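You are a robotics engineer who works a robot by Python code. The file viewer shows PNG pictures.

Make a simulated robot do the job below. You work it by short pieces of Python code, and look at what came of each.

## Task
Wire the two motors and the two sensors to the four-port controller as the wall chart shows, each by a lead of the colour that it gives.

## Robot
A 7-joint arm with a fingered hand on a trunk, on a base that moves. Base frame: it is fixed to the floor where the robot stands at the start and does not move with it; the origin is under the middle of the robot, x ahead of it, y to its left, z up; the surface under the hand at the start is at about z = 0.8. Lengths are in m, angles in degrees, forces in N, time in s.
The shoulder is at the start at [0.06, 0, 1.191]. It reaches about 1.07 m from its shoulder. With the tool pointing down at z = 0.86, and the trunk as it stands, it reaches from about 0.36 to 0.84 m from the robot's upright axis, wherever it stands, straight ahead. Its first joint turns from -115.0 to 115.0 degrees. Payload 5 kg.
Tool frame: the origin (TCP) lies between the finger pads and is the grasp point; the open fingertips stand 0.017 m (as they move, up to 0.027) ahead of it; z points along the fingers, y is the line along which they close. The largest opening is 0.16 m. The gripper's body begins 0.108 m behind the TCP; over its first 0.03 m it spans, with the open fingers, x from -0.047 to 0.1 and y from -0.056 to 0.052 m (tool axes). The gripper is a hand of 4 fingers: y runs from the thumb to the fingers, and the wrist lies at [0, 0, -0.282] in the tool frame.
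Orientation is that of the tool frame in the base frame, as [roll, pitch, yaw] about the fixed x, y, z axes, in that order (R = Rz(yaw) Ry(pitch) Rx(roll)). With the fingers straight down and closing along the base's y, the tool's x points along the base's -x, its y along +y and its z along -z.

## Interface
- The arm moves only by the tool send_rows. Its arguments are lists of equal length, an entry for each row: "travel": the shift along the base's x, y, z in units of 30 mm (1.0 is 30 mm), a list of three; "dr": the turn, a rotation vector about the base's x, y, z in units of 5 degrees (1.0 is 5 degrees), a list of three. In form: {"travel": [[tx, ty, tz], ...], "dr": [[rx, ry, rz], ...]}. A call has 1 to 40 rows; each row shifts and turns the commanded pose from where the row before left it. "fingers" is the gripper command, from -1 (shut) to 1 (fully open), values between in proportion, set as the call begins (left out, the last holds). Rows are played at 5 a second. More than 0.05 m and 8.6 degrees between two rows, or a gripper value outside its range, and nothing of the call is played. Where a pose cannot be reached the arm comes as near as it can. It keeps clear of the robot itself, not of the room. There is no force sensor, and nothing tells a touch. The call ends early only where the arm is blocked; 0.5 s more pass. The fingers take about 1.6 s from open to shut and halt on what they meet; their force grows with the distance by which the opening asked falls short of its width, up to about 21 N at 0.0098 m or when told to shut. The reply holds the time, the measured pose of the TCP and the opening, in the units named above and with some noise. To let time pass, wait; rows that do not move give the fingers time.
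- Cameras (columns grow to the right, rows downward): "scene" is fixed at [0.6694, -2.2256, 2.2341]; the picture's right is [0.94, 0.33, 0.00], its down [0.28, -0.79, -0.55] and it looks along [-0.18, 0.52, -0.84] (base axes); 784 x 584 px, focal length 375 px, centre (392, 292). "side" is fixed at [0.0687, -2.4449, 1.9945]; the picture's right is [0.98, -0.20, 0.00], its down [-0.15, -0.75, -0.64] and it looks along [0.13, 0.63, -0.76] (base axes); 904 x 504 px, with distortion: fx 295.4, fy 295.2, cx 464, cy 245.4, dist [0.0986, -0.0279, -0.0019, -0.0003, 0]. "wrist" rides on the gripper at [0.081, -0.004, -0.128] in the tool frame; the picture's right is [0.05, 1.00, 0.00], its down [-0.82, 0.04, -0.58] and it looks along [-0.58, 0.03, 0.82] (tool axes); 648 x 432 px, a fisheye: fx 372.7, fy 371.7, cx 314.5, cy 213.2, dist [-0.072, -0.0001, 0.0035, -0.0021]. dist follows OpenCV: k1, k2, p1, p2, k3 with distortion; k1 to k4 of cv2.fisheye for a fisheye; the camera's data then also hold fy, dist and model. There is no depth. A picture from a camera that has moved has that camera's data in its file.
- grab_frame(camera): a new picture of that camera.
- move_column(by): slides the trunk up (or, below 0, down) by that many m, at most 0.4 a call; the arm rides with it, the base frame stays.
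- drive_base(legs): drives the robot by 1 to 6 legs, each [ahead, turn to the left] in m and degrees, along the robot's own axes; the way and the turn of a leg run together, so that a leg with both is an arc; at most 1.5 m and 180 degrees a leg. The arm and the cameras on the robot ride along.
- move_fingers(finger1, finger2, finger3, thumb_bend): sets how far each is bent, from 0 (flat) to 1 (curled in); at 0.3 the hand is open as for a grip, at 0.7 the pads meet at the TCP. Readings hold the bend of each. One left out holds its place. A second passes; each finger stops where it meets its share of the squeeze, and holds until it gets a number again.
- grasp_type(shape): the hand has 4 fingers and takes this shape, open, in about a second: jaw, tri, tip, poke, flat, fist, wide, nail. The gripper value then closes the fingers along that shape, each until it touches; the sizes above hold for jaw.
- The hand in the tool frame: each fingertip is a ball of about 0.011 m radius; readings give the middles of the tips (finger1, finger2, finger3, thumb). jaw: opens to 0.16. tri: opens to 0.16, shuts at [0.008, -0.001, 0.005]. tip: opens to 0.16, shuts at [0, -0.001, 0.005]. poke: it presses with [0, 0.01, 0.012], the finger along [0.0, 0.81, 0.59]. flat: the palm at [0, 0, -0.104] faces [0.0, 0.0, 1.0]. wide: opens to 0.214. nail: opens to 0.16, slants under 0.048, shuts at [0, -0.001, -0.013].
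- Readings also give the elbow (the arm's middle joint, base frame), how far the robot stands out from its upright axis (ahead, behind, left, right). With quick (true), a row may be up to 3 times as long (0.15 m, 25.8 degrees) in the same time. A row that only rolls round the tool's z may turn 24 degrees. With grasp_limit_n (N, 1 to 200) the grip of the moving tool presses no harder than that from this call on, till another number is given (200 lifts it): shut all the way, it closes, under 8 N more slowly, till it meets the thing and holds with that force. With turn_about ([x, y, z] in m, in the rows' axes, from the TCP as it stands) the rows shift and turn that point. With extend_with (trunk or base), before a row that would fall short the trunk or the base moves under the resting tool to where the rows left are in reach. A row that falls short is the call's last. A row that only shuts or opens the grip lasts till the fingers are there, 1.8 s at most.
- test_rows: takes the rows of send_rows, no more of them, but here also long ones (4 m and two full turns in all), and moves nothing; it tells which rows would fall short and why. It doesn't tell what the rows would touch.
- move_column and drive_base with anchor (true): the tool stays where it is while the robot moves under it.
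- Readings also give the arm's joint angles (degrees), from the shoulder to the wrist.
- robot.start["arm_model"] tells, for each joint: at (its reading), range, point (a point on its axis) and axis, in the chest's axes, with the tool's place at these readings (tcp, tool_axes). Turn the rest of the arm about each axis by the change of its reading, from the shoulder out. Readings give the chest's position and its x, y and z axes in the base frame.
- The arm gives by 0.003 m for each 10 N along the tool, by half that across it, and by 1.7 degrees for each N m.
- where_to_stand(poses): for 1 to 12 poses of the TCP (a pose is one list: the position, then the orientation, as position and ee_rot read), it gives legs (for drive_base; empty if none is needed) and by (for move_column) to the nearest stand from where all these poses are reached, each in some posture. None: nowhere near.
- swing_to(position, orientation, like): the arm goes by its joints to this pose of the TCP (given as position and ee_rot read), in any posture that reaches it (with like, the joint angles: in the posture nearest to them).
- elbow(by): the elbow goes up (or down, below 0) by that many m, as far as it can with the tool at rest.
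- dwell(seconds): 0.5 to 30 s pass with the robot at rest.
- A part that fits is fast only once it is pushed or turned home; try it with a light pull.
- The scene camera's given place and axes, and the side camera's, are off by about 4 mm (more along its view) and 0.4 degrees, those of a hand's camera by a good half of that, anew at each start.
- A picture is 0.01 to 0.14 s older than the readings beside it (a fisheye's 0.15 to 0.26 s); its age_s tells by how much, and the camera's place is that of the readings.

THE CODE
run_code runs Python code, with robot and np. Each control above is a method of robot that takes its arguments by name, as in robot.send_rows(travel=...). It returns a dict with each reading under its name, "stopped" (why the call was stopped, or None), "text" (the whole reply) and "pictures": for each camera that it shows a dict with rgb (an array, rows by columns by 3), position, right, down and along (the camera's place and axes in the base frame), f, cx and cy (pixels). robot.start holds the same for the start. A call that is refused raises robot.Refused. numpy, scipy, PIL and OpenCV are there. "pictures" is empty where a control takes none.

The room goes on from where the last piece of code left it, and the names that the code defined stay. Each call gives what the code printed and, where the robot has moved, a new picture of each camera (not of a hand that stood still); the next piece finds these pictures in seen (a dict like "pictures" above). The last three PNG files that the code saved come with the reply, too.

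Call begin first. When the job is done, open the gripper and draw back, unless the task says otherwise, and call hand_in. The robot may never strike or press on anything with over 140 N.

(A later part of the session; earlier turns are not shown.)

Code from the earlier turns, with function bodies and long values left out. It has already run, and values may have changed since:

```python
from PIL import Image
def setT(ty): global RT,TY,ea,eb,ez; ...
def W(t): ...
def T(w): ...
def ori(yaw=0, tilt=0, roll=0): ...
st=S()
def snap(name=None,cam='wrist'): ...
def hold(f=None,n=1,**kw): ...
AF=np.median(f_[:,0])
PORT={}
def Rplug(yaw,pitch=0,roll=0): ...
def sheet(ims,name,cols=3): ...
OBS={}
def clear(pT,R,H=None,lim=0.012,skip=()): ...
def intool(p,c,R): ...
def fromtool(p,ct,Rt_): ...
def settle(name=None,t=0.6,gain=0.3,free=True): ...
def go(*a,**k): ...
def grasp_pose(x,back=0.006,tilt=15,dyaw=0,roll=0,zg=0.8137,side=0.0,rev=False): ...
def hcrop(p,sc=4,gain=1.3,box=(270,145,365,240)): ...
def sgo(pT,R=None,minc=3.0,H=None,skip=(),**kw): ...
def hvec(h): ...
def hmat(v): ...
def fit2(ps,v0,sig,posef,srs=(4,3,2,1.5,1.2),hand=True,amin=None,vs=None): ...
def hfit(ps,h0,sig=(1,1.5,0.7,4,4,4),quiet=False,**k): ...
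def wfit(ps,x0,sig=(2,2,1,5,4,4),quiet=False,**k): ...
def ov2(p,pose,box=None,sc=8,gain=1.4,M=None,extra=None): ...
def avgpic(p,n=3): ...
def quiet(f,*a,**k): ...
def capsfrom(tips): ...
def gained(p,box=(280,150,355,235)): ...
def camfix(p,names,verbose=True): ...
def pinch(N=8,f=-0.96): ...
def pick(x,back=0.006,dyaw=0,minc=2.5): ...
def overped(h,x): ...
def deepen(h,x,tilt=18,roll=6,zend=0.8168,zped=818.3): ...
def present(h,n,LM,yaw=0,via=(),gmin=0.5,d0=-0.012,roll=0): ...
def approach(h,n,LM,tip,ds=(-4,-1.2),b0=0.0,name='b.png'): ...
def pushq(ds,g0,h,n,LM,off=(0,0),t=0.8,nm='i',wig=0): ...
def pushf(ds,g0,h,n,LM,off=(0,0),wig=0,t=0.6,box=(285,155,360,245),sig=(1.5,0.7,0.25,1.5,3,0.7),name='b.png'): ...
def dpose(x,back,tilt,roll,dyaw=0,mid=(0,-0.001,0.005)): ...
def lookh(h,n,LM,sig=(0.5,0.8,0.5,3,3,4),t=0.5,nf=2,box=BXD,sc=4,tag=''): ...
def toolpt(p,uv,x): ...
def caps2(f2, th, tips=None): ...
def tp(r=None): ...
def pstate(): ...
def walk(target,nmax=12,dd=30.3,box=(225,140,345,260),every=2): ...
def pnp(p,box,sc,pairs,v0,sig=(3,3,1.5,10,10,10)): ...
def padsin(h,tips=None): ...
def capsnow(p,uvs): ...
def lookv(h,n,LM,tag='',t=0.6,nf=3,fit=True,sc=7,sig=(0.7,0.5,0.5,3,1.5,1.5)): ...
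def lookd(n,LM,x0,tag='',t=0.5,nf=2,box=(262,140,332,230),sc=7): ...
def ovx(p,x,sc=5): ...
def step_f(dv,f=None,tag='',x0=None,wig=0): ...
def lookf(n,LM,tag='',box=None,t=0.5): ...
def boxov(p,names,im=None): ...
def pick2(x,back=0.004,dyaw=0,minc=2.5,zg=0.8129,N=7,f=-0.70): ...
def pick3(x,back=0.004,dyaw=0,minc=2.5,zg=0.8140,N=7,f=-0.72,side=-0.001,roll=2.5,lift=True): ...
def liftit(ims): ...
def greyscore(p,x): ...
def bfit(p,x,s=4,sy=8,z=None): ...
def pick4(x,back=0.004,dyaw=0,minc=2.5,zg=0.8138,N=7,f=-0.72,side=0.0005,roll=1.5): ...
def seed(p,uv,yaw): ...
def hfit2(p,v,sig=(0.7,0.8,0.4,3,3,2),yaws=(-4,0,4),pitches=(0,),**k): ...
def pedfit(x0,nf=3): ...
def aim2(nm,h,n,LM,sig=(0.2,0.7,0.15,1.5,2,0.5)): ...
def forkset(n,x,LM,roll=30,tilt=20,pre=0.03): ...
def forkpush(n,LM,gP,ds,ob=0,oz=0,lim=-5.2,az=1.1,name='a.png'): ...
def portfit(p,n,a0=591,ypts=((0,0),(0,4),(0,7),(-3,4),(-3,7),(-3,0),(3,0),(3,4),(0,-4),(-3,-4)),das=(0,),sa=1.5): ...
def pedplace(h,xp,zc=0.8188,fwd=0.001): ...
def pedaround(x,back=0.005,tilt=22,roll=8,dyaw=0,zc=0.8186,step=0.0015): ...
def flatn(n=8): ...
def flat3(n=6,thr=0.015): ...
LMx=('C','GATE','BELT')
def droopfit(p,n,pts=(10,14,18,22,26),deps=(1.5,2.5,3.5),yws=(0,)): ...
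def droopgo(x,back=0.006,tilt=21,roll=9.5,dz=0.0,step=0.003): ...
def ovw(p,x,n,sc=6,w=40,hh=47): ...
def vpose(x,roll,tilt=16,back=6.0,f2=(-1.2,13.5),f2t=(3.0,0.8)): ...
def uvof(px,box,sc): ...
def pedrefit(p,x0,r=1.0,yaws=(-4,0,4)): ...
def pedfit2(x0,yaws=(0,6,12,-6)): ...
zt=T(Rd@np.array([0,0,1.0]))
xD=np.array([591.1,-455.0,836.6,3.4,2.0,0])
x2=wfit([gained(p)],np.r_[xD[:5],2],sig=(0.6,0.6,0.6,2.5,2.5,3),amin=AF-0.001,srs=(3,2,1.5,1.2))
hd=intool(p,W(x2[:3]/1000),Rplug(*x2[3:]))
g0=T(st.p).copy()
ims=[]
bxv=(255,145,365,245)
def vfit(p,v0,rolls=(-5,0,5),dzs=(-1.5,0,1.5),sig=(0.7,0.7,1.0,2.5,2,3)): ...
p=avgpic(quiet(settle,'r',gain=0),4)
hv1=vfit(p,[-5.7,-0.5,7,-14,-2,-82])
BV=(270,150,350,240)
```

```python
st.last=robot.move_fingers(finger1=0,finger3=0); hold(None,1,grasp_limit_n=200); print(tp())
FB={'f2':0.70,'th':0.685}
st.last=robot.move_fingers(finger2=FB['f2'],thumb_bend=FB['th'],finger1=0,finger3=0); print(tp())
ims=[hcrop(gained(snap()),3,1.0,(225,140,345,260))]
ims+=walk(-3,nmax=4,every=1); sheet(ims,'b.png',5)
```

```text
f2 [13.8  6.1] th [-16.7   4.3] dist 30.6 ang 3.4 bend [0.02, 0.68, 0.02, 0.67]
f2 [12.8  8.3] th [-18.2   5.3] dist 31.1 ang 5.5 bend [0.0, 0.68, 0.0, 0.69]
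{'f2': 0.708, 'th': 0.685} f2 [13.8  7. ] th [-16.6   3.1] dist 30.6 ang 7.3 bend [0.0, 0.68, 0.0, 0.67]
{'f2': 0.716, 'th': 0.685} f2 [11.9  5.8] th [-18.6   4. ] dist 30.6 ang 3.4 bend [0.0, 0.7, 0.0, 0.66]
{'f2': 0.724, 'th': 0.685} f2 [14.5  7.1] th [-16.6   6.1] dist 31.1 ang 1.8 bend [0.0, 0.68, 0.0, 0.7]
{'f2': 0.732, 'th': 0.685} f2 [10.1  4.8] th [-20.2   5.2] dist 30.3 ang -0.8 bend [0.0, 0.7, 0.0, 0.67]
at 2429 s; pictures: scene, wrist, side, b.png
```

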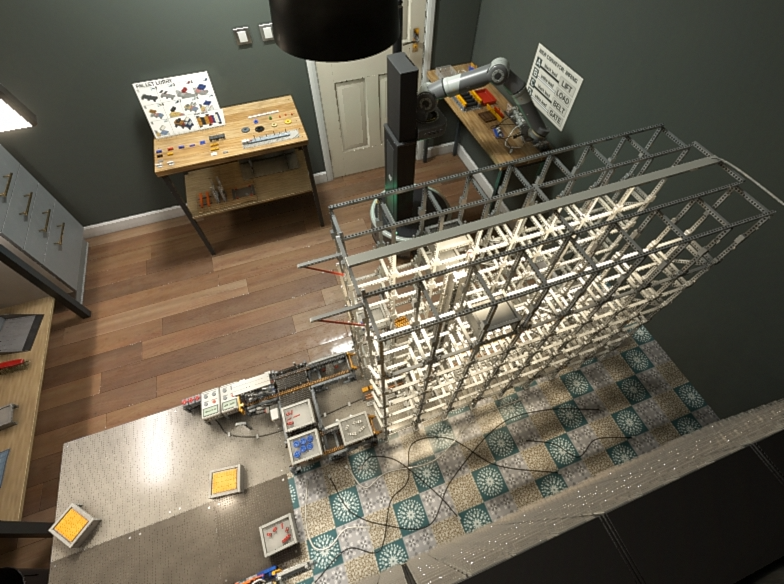

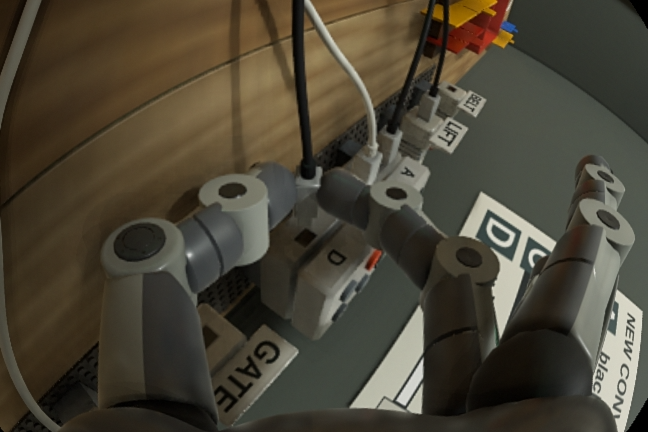

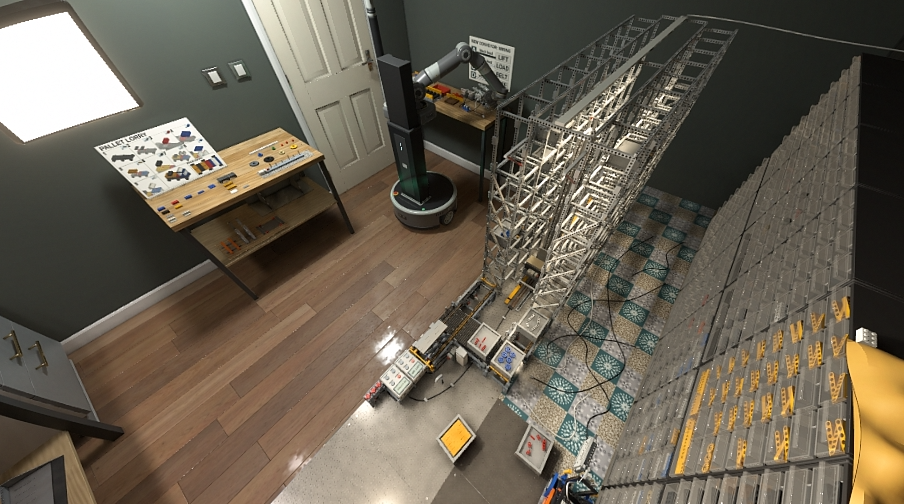

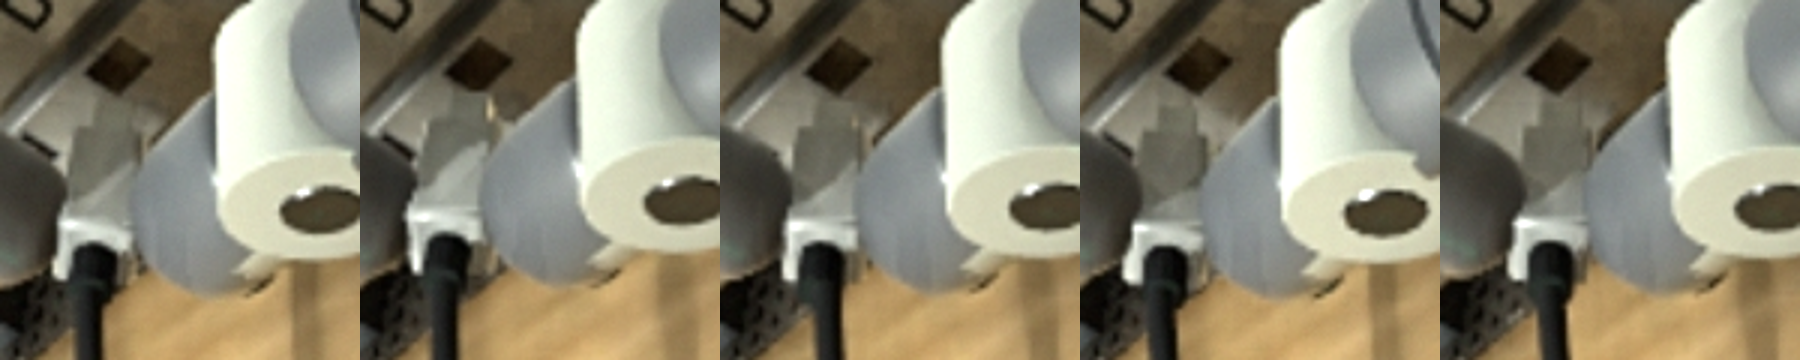

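```python
ims=[]
for a in (dict(thumb_bend=0.678),dict(thumb_bend=0.671)):
    st.last=robot.move_fingers(**a); print(a,tp()); ims.append(hcrop(gained(snap()),3,1.0,(245,140,365,260)))
    if pstate()[0]<28.5: break
FB['th']=0.671
p=avgpic(quiet(settle,'r',gain=0,t=1.0),4); print(tp()); t=p['tips']*1000; ym=(t[1,1]-11+t[3,1]+12)/2
hv1=vfit(p,[-4,ym+1.2,7.5,-14,-1,-79])
BV=(265,150,345,240); sheet([ov2(gained(p),fromtool(p,*hv1),box=BV,sc=7,gain=1.0),hcrop(gained(p),7,1.0,BV)],'b.png',2)
```

```text
{'thumb_bend': 0.678} f2 [10.5  4.6] th [-19.1   4.6] dist 29.6 ang 0.0 bend [0.0, 0.7, 0.0, 0.66]
{'thumb_bend': 0.671} f2 [9.  5.2] th [-21.6   4.9] dist 30.6 ang 0.6 bend [0.0, 0.71, 0.0, 0.66]
f2 [9.9 5.4] th [-19.7   4.9] dist 29.6 ang 1.0 bend [0.0, 0.7, 0.0, 0.67]
  s 101 [ -2.4  -3.3   6.  -13.9   0.7 -78.8] [-2.4  2.6 13. ] [ -3.2  -3.5 -16. ]
  s 94 [ -2.8  -3.4   6.3 -13.3  -0.1 -83.9] [-3.   1.1 13.2] [ -3.4  -2.4 -16.2]
  s 90 [ -3.4  -3.3   7.4 -13.2   0.6 -79. ] [-3.7  1.4 13.2] [ -4.5  -4.7 -15.8]
at 2432 s; pictures: scene, wrist, side, b.png
```

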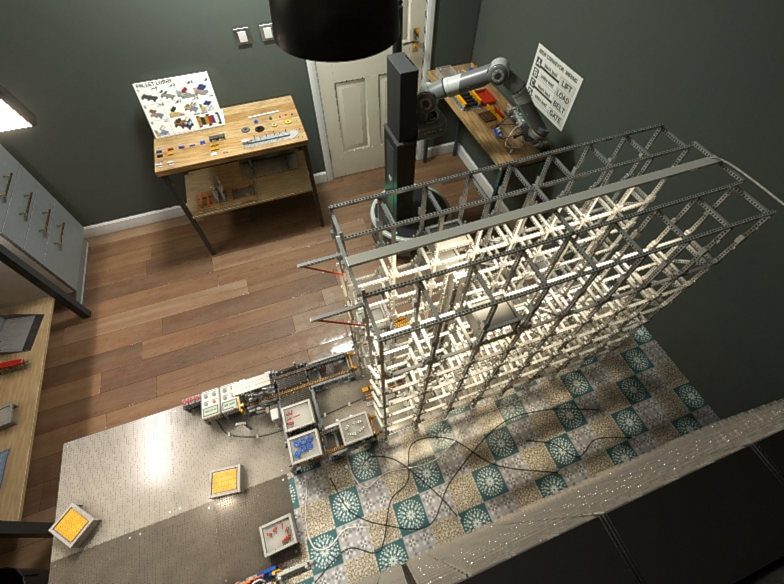

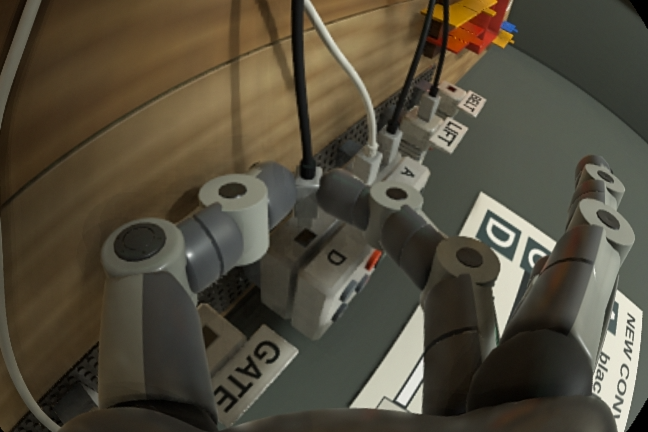

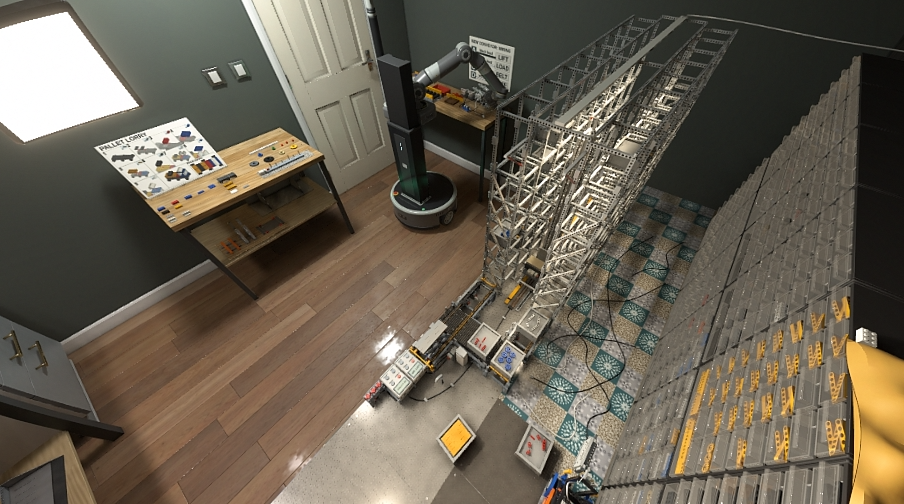

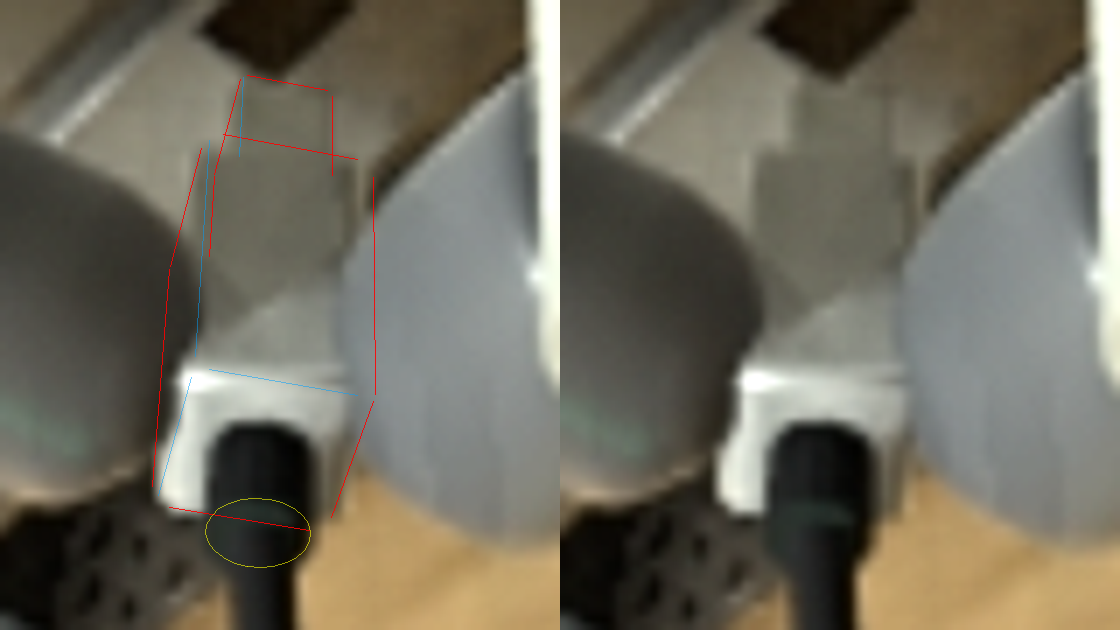

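```python
ims=[]
for a in (dict(finger2=0.740),dict(finger2=0.748),dict(thumb_bend=0.664)):
    st.last=robot.move_fingers(**a); print(a,tp()); ims.append(hcrop(gained(snap()),4,1.0,(255,150,355,250)))
    if pstate()[0]<28.5: break
p=avgpic(quiet(settle,'r',gain=0,t=1.0),4); print(tp()); ims.append(hcrop(gained(p),4,1.0,(255,150,355,250))); sheet(ims,'b.png',4)
```

```text
{'finger2': 0.74} f2 [9.9 5.4] th [-19.5   3.6] dist 29.5 ang 3.5 bend [0.0, 0.71, 0.0, 0.67]
{'finger2': 0.748} f2 [8.7 4.4] th [-21.9   5.1] dist 30.6 ang -1.3 bend [0.0, 0.71, 0.0, 0.66]
{'thumb_bend': 0.664} f2 [10.2  3.3] th [-19.9   2.8] dist 30.1 ang 1.0 bend [0.0, 0.71, 0.0, 0.65]
f2 [10.2  3.3] th [-19.9   2.8] dist 30.1 ang 1.0 bend [0.0, 0.71, 0.0, 0.65]
at 2436 s; pictures: scene, wrist, side, b.png
```

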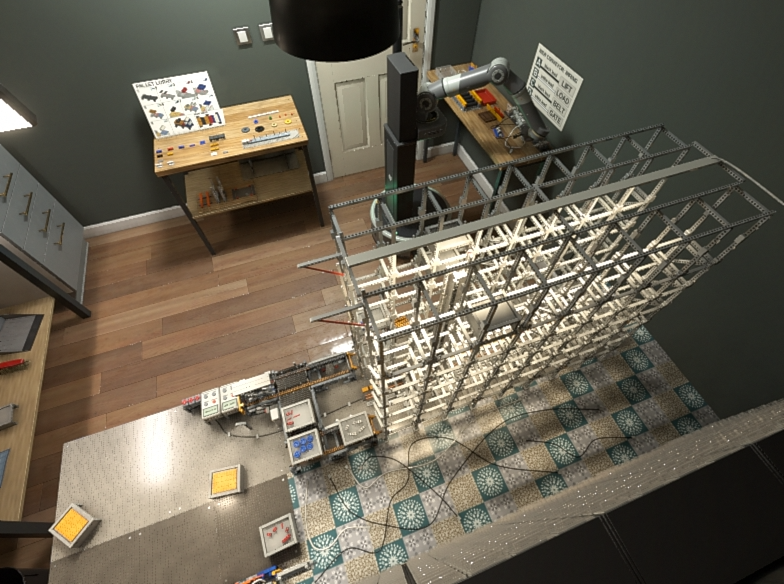

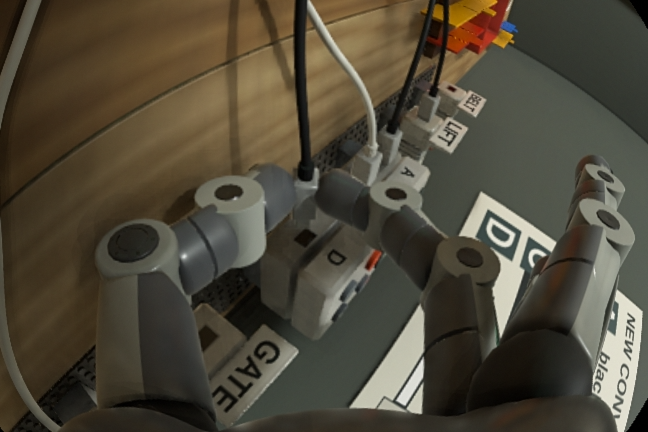

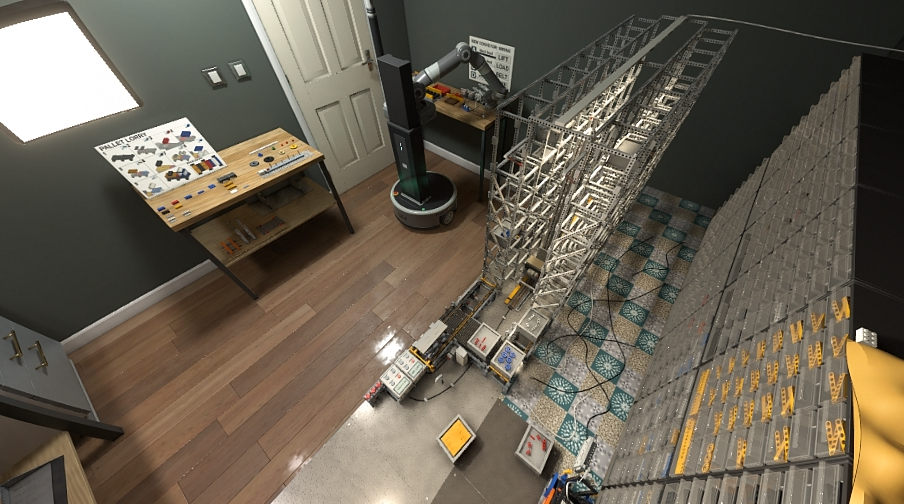

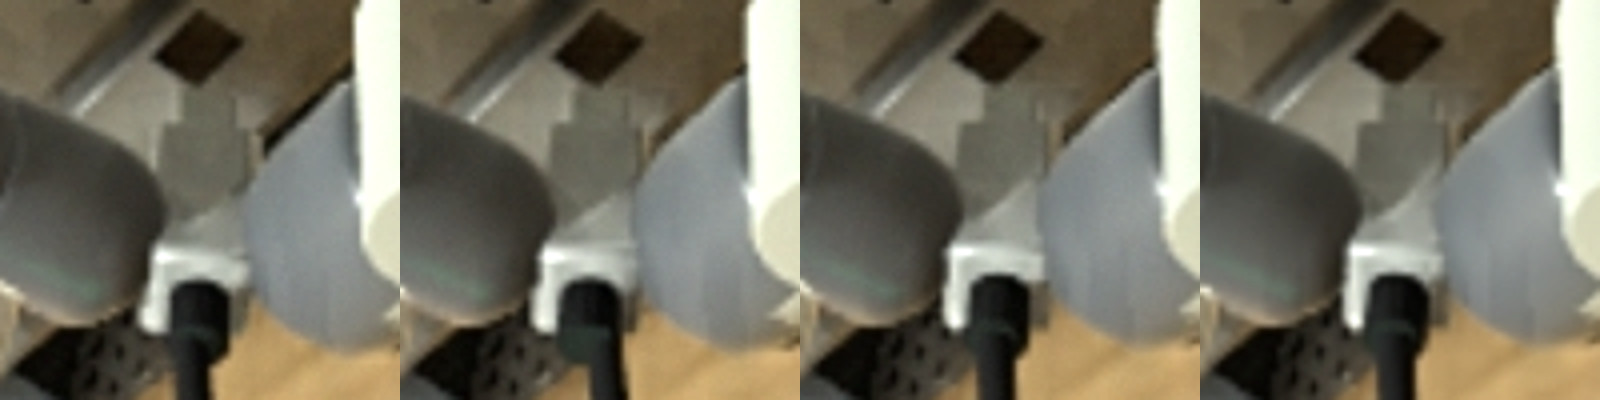

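```python
FB={'f2':0.748,'th':0.664}; ims=[]
for k in range(4):
    FB['th']=round(FB['th']-0.007,3)
    st.last=robot.move_fingers(thumb_bend=FB['th']); print(FB,tp()); ims.append(hcrop(gained(snap()),4,1.0,(245,150,345,250)))
    d,a=pstate()
    if d<28.5 or d>31.6 or a<-8: break
sheet(ims,'b.png',4)
```

```text
{'f2': 0.748, 'th': 0.657} f2 [4.2 2. ] th [-26.3   4.9] dist 30.6 ang -5.4 bend [0.0, 0.73, 0.0, 0.64]
{'f2': 0.748, 'th': 0.65} f2 [ 1.8 -0.8] th [-27.4   4.8] dist 29.7 ang -10.9 bend [0.0, 0.74, 0.0, 0.64]
at 2439 s; pictures: scene, wrist, side, b.png
```

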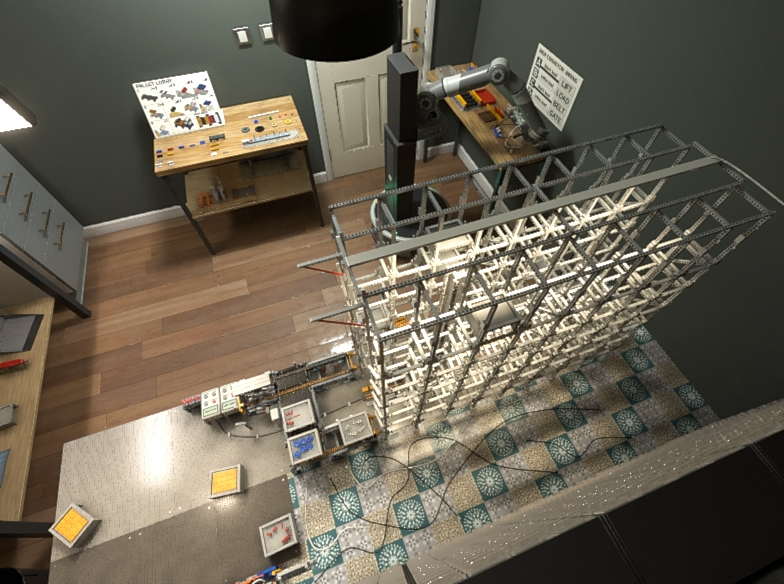

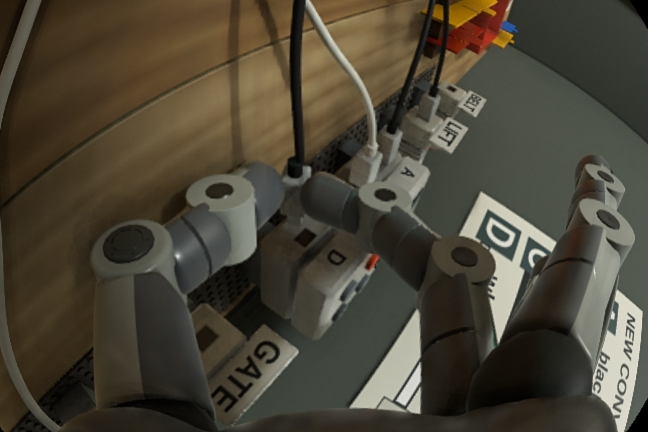

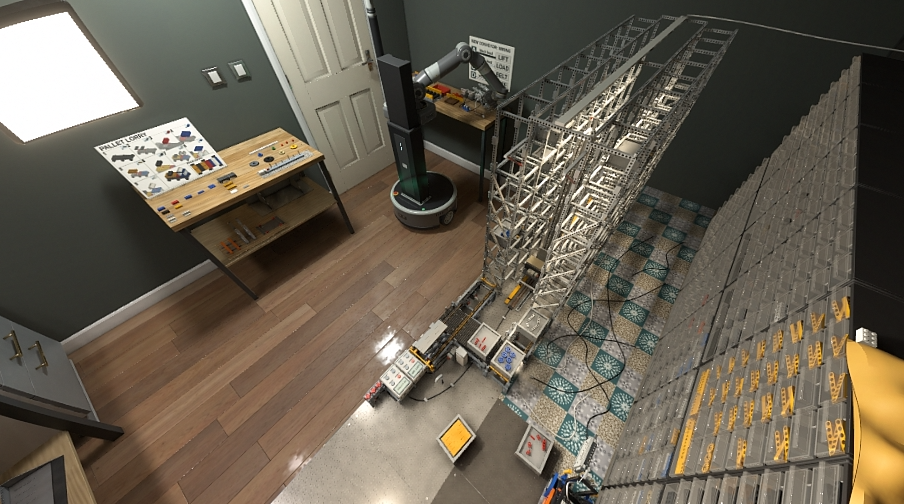

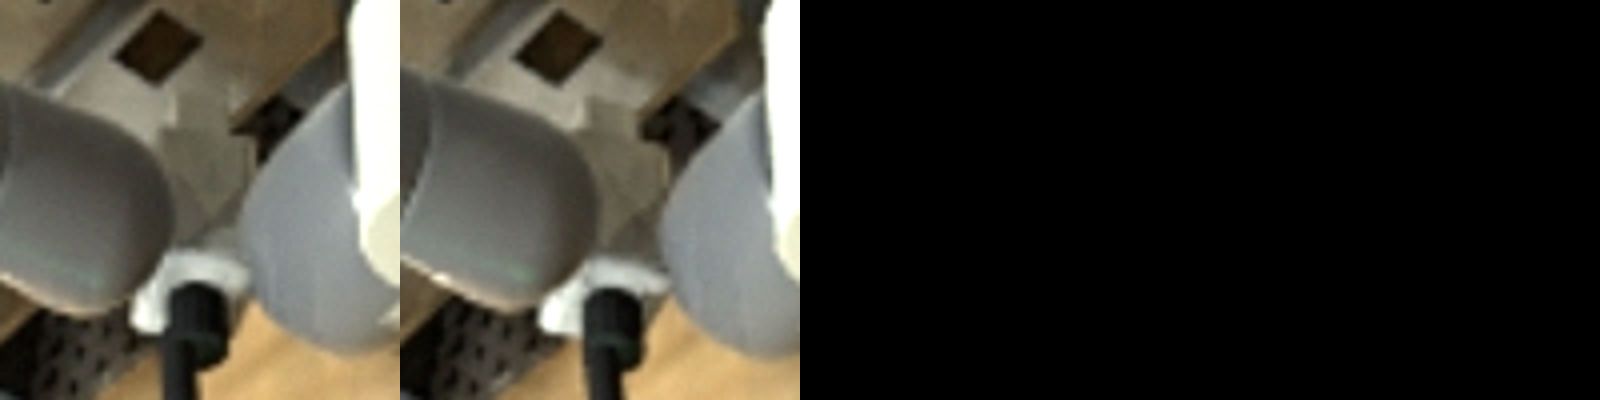

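```python
p=avgpic(quiet(settle,'r',gain=0,t=1.0),5); print(tp())
hv1=vfit(p,[-3.3,-8.7,9.5,-14,1.5,-66],rolls=(-5,0,5),dzs=(-1.5,0,1.5))
BV=(255,145,335,235); sheet([ov2(gained(p),fromtool(p,*hv1),box=BV,sc=8,gain=1.0),hcrop(gained(p),8,1.0,BV)],'b.png',2)
```

```text
f2 [-3.6 -2.3] th [-25.1   4.1] dist 22.4 ang -16.6 bend [0.0, 0.76, 0.0, 0.64]
  s 54 [ -1.8  -8.1   9.  -17.5   1.3 -66.1] [-4.8 -7.5  8.4] [ -3.9 -10.5 -13.8]
  s 54 [ -3.3  -7.9   9.7 -13.8   2.  -66.1] [-5.6 -8.2  8.6] [ -5.4 -11.1 -13.7]
  s 47 [ -4.1  -8.1  11.3 -13.7   1.5 -65.9] [-6.8 -9.3  9.3] [ -6.5 -12.3 -12.9]
at 2441 s; pictures: scene, wrist, side, b.png
```

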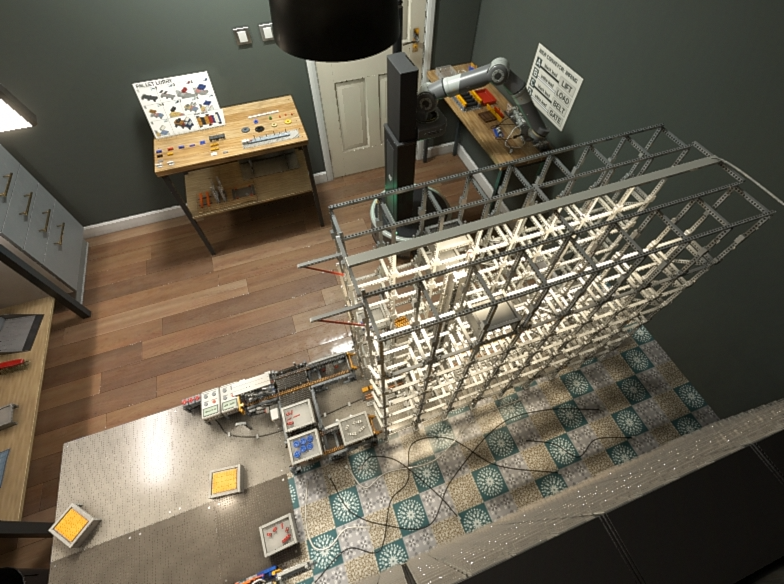

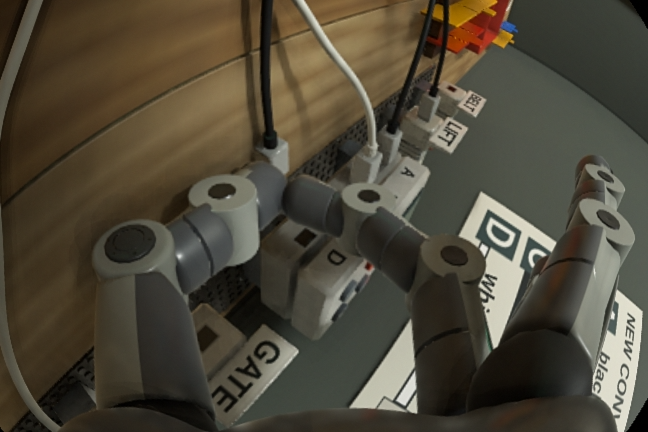

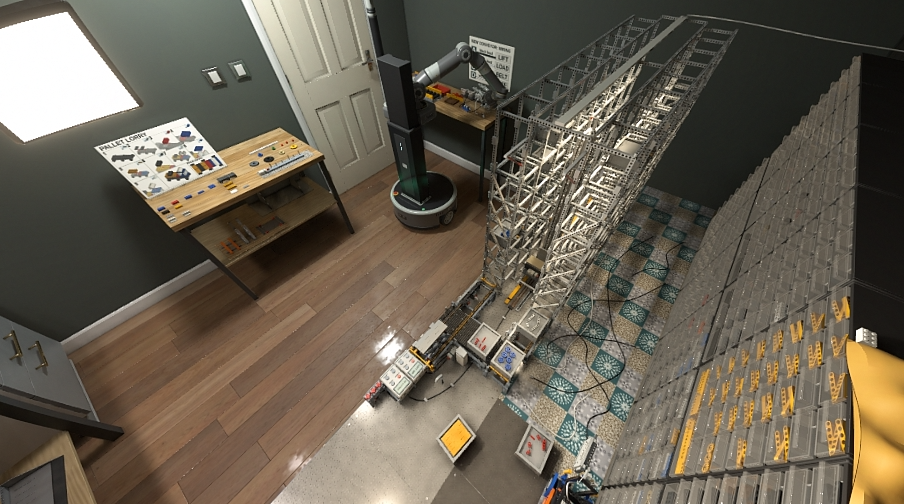

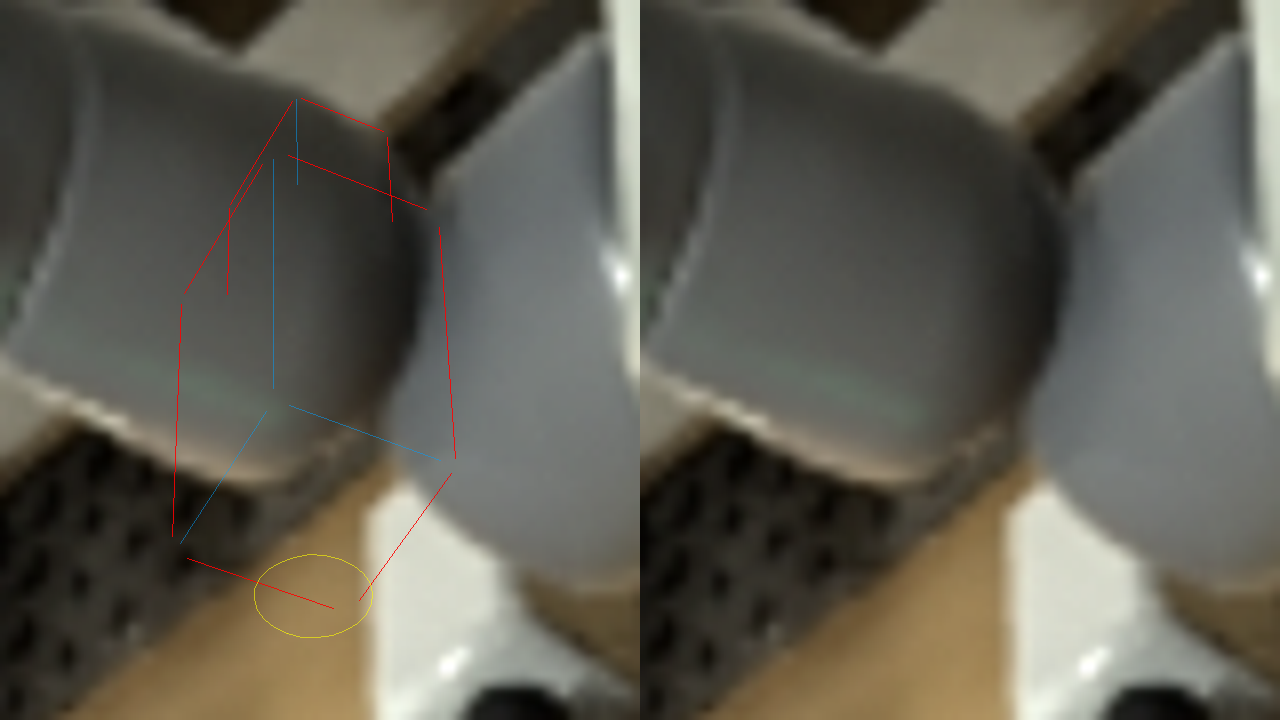

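```python
hold(-0.72,2)
sgo(T(st.p)-zt*0.02+[-0.005,0,0.04],step=0.008,minc=1)
sgo([0.53,-0.50,0.95],ori(0,10,20),step=0.015,astep=5,minc=5)
sgo([0.48,-0.47,0.98],ori(0,0,0),step=0.015,astep=5,minc=5)
p=avgpic(settle('ov'),3)
Image.fromarray(np.clip(p['rgb']*1.5,0,255).astype(np.uint8)).resize((1296,864),Image.BICUBIC).save('a.png')
# clearance study for a rear side pinch at C
def sidecaps(f3=(0.127,-0.017)):
    t=np.zeros((4,3)); t[0]=[0.03,*f3]; t[2]=[-0.03,*f3]
    return caps2([(0.0147,0.006),(0.0335,-0.0135),(0.0495,-0.0505)],[(-0.0165,0.004),(-0.027,-0.0215),(-0.0505,-0.0535)],tips=t)
HS=sidecaps()
for back in (7.5,9):
  for yaw in (0,4,6):
    for tilt,roll in ((22,8),(30,12),(30,18),(40,12)):
        Rp=Rplug(yaw); c=W(PORT['C']+[0.0037,0,0])-Rp@np.array([0.01895+back/1000,0,0]); Rh=Rp@RT.T@ori(0,tilt,roll); g=T(c-Rh@np.array([0,0.0003,0.005]))
        print(back,yaw,tilt,roll,clear(g,Rh,HS,lim=0.004))
```

```text
clear {'th/table': 3.5}
ov T [ 0.4797 -0.4698  0.9798] dev [-0.5  0.4 -0.4] rot [ 0.2 -0.2  0.3] f2 [-0.0001, 0.0226, 0.0054] th [0.0003, -0.0251, 0.0041] J [-7, 23, -31, 102, -147, -69, 80]
7.5 0 22 8 {'f3/LIFTlab': -1.0, 'f2/plB': -7.1, 'f2/btB': -4.0}
7.5 0 30 12 {'f2/plB': -6.1, 'f2/btB': -3.0}
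7.5 0 30 18 {'f2/plB': -5.0, 'f2/btB': -1.2}
7.5 0 40 12 {'f2/plB': -6.0, 'f2/btB': -3.3}
7.5 4 22 8 {'f2/plB': -4.9, 'f2/btB': -2.3}
7.5 4 30 12 {'f2/plB': -3.9, 'f2/btB': -1.3}
7.5 4 30 18 {'f2/plB': -2.9, 'f2/btB': 0.5}
7.5 4 40 12 {'f2/plB': -3.7, 'f2/btB': -1.6}
7.5 6 22 8 {'f2/plB': -3.8, 'f2/btB': -1.6}
7.5 6 30 12 {'f2/plB': -2.8, 'f2/btB': -0.4}
7.5 6 30 18 {'f2/plB': -1.8, 'f2/btB': 1.4}
7.5 6 40 12 {'f2/plB': -2.5, 'f2/btB': -0.7}
9 0 22 8 {'f3/LIFTlab': -0.3, 'f2/plB': -5.9, 'f2/btB': -4.0}
9 0 30 12 {'f2/plB': -5.2, 'f2/btB': -3.0}
9 0 30 18 {'f2/plB': -4.2, 'f2/btB': -1.2}
9 0 40 12 {'f2/plB': -5.0, 'f2/btB': -3.3}
9 4 22 8 {'f2/plB': -3.8, 'f2/btB': -2.2}
9 4 30 12 {'f2/plB': -2.9, 'f2/btB': -1.2}
9 4 30 18 {'f2/plB': -2.0, 'f2/btB': 0.6}
9 4 40 12 {'f2/plB': -2.7, 'f2/btB': -1.5}
9 6 22 8 {'f2/plB': -2.7, 'f2/btB': -1.4}
9 6 30 12 {'f2/plB': -1.8, 'f2/btB': -0.2}
9 6 30 18 {'f2/plB': -0.9, 'f2/btB': 1.6}
9 6 40 12 {'f2/plB': -1.5, 'f2/btB': -0.4}
at 2447 s; pictures: scene, wrist, side, a.png
```

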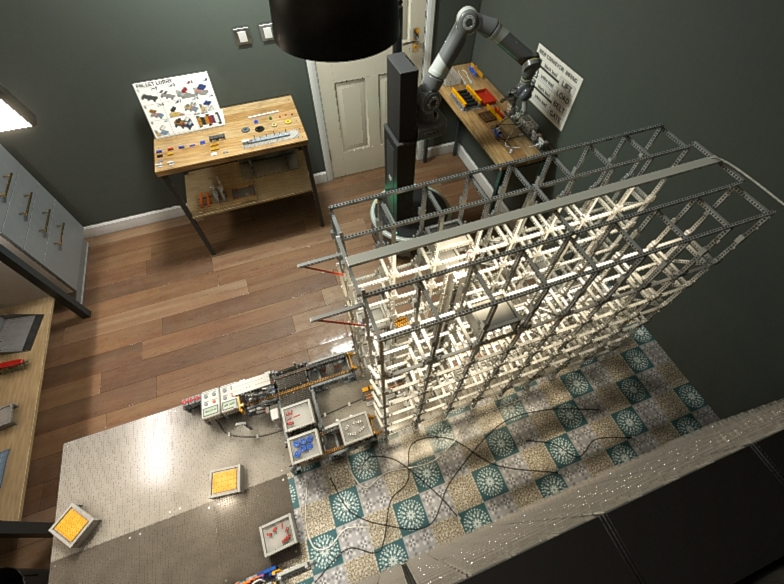

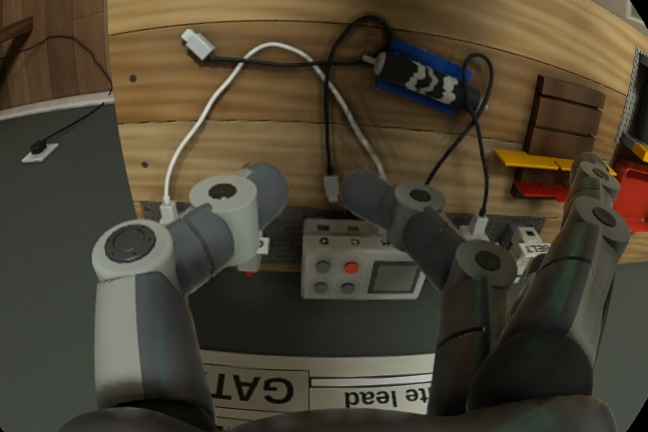

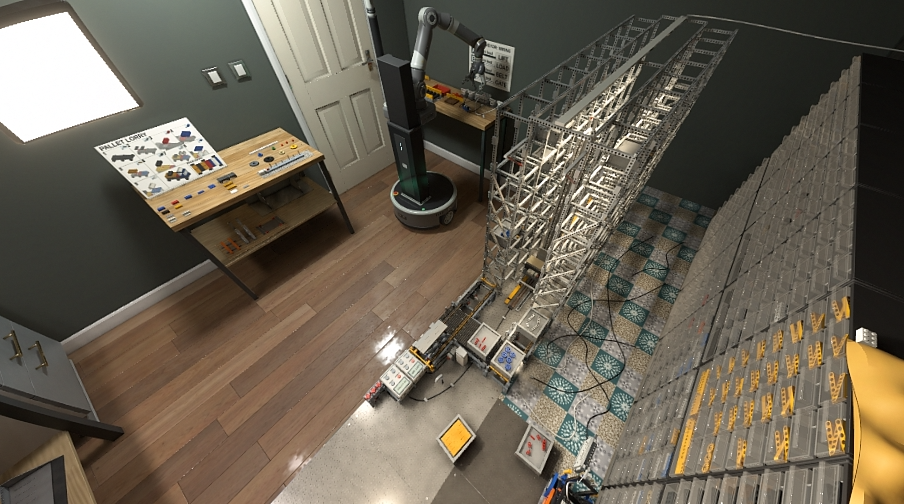

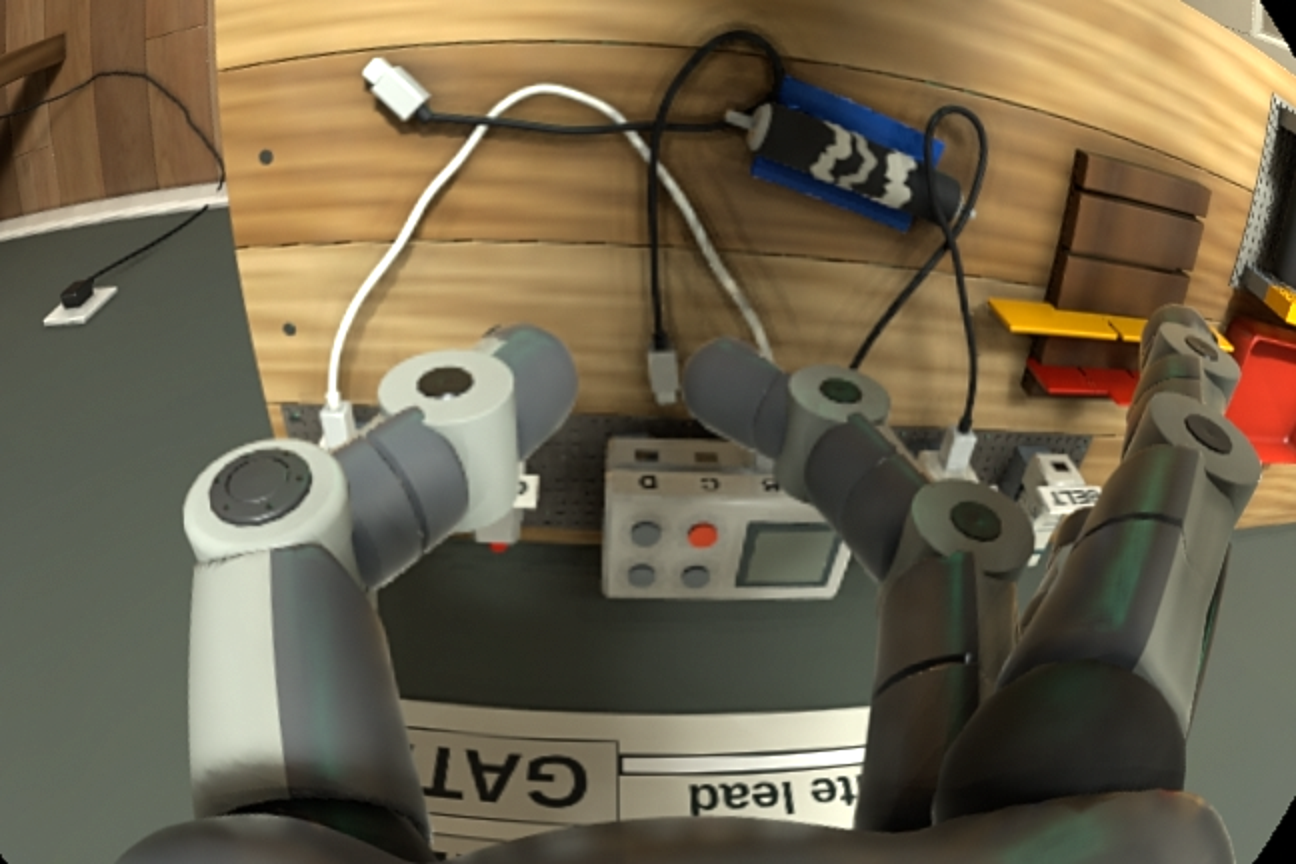

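```python
pov=p
J1=[toolpt(p,uv,x)[1:]/1000 for uv,x in zip([(252,191),(156,241),(408,193),(476,258)],(0.014,0.0155,0.0115,0.0125))]; print(J1)
J0=[toolpt(p,uv,x)[1:]/1000 for uv,x in zip([(239,191),(147,243),(405,194),(477,258)],(0.014,0.0155,0.0115,0.0125))]; print(J0)
t=np.zeros((4,3)); t[0]=[0.03,0.127,-0.017]; t[2]=[-0.03,0.127,-0.017]
H1=caps2([(0.019,0.0085),J1[2],J1[3]],[(-0.0115,0.0035),J1[0],J1[1]],tips=t); H0=caps2([(0.0147,0.006),J0[2],J0[3]],[(-0.0165,0.004),J0[0],J0[1]],tips=t)
def rclear(g,R,H,n='B'):
    pts,rs,ns=H; X=pts@(RT.T@R).T+g; c=np.r_[0.59545,PORT[n][1:]]; q=np.abs(X-c)-(np.array([0.01085,0.0064,0.00555])-0.0012)
    d=np.linalg.norm(np.maximum(q,0),axis=1)-0.0012-rs
    e=X-np.r_[0.58,PORT[n][1:]]; e[:,0]=np.maximum(np.abs(e[:,0])-0.0035,0); db=np.hypot(e[:,0],np.maximum(np.hypot(e[:,1],e[:,2])-0.003,0))-rs
    return round(d.min()*1000,1),round(db.min()*1000,1)
for nm,H,f2,ang in (('std',H0,(0.0147,0.006),3.5),('steep',H1,(0.019,0.0085),9.5)):
  for back in (7.5,9):
    for yaw in (2,5):
      out=[]
      for th,zf in ((4,1),(4,3.5),(12,3.5)):
        Rp=Rplug(yaw); c=W(PORT['C']+[0.0037,0,0])+Rp@np.array([-0.01895-back/1000,0.0142,zf/1000]); Rh=Rp@RT.T@ori(0,28,th+ang); g=T(c-Rh@np.array([0,*f2]))
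        out.append(rclear(g,Rh,H))
      print(nm,back,yaw,out)
```

```text
[array([-0.0227, -0.0205]), array([-0.0478, -0.052 ]), array([ 0.0349, -0.0131]), array([ 0.0497, -0.0512])]
[array([-0.0274, -0.0208]), array([-0.0504, -0.0532]), array([ 0.0335, -0.014 ]), array([ 0.05  , -0.0512])]
std 7.5 2 [(np.float64(-4.5), np.float64(-2.0)), (np.float64(-3.8), np.float64(-0.4)), (np.float64(-3.2), np.float64(0.4))]
std 7.5 5 [(np.float64(-2.8), np.float64(-0.8)), (np.float64(-2.2), np.float64(0.8)), (np.float64(-1.6), np.float64(1.7))]
std 9 2 [(np.float64(-3.4), np.float64(-2.0)), (np.float64(-2.8), np.float64(-0.4)), (np.float64(-2.4), np.float64(0.4))]
std 9 5 [(np.float64(-1.6), np.float64(-0.7)), (np.float64(-1.2), np.float64(0.9)), (np.float64(-0.7), np.float64(1.8))]
steep 7.5 2 [(np.float64(-3.4), np.float64(-0.4)), (np.float64(-2.9), np.float64(0.7)), (np.float64(-2.6), np.float64(1.1))]
steep 7.5 5 [(np.float64(-1.7), np.float64(1.0)), (np.float64(-1.3), np.float64(2.1)), (np.float64(-1.0), np.float64(2.5))]
steep 9 2 [(np.float64(-2.4), np.float64(-0.4)), (np.float64(-2.2), np.float64(0.8)), (np.float64(-1.8), np.float64(1.2))]
steep 9 5 [(np.float64(-0.7), np.float64(1.1)), (np.float64(-0.5), np.float64(2.2)), (np.float64(-0.2), np.float64(2.6))]
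at 2447 s; pictures: none, as the robot has not moved
```

```python
xK2=bfit(pov,seed(pov,(331,185),8),s=4); xK1=bfit(pov,seed(pov,(200,46),-135),s=4,sy=12)
sgo([0.56,-0.447,0.90],ori(5,0,0),step=0.015,minc=5)
p=avgpic(settle('ov2'),3); xK2=bfit(p,xK2,s=3)
sheet([ovw(p,xK2,'D',sc=7)],'b.png',1)
OBS['cabB']=(np.array([0.563,-0.400,0.833]),np.array([0.015,0.003,0.004]),np.eye(3))
t=np.array(st.last['fingertips']); tc=t.copy(); tc[0]=[0.03,0.111,-0.003]; tc[2]=[-0.03,0.111,-0.003]; tf=t.copy(); tf[0]=[0.03,0.127,-0.016]; tf[2]=[-0.03,0.127,-0.016]
for dy in (-10,0,10,20):
    for tl in (0,10,20):
      for rl in (4,):
        g,R=grasp_pose(xK2,back=0.005,tilt=tl,dyaw=dy,zg=0.8142,side=0.0005,roll=rl)
        print(dy,tl,rl,clear(g,R,capsfrom(tc),lim=0.003,skip=('table',)),clear(g,R,capsfrom(tf),lim=0.003,skip=('table',)))
```

```text
bfit [ 575.6 -447.1  807.7    9.9] grey 0.32 n 78 med 0.19
bfit [ 445.4 -565.6  807.7 -135.1] grey 0.24 n 46 med 0.26
ov2 T [ 0.5599 -0.4469  0.8989] dev [-0.2  0.1 -2.2] rot [0.1 0.  0. ] f2 [-0.0001, 0.0226, 0.0054] th [0.0003, -0.0251, 0.0041] J [-5, 38, -27, 91, -142, -65, 76]
bfit [ 576.  -446.4  807.7   10.6] grey 0.40 n 70 med 0.15
-10 0 4 {'f3/ctrl': -6.2, 'f3/plA': 2.9, 'f2/plB': 2.5, 'f2/btB': -2.8, 'f2/cabB': -9.3} {'f3/ctrl': -5.6, 'f3/LIFT': 1.2, 'f3/LIFTlab': -2.4, 'f2/plB': 2.5, 'f2/btB': -2.8, 'f2/cabB': -9.3}
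-10 10 4 {'f3/ctrl': -0.6, 'f2/btB': 0.9, 'f2/cabB': -9.5} {'f3/LIFTlab': 0.4, 'f2/btB': 0.9, 'f2/cabB': -9.5}
-10 20 4 {'f2/cabB': -9.9} {'f2/cabB': -9.9}
0 0 4 {'f2/cabB': -8.7} {'f2/cabB': -8.7}
0 10 4 {'f2/cabB': -8.3} {'f2/cabB': -8.3}
0 20 4 {'f2/cabB': -7.9} {'f2/cabB': -7.9}
10 0 4 {'th/GATElab': -1.3, 'f2/cabB': -6.9} {'th/GATElab': -1.3, 'f2/cabB': -6.9}
10 10 4 {'f1/cradle': 2.5, 'f2/cabB': -5.8} {'f1/roller': 1.6, 'f2/cabB': -5.8}
10 20 4 {'f1/cradle': 0.7, 'f2/cabB': -4.7} {'f1/roller': -1.2, 'f2/cabB': -4.7}
20 0 4 {'th/GATElab': -10.9, 'th/GATEbody': -1.8, 'f1/roller': 1.0, 'f1/cradle': 0.6, 'f2/cabB': -3.9} {'th/GATElab': -10.9, 'th/GATEbody': -1.8, 'f1/roller': -1.3, 'f2/cabB': -3.9}
20 10 4 {'th/GATElab': -2.5, 'f1/roller': 0.1, 'f1/cradle': -4.8, 'f2/cabB': -1.9} {'th/GATElab': -2.5, 'f1/roller': -7.0, 'f2/cabB': -1.9}
20 20 4 {'f1/roller': -0.2, 'f1/cradle': -10.1, 'f2/cabB': 0.5} {'f1/roller': -13.0, 'f1/axle': -2.3, 'f2/cabB': 0.5}
at 2450 s; pictures: scene, wrist, side, b.png
```

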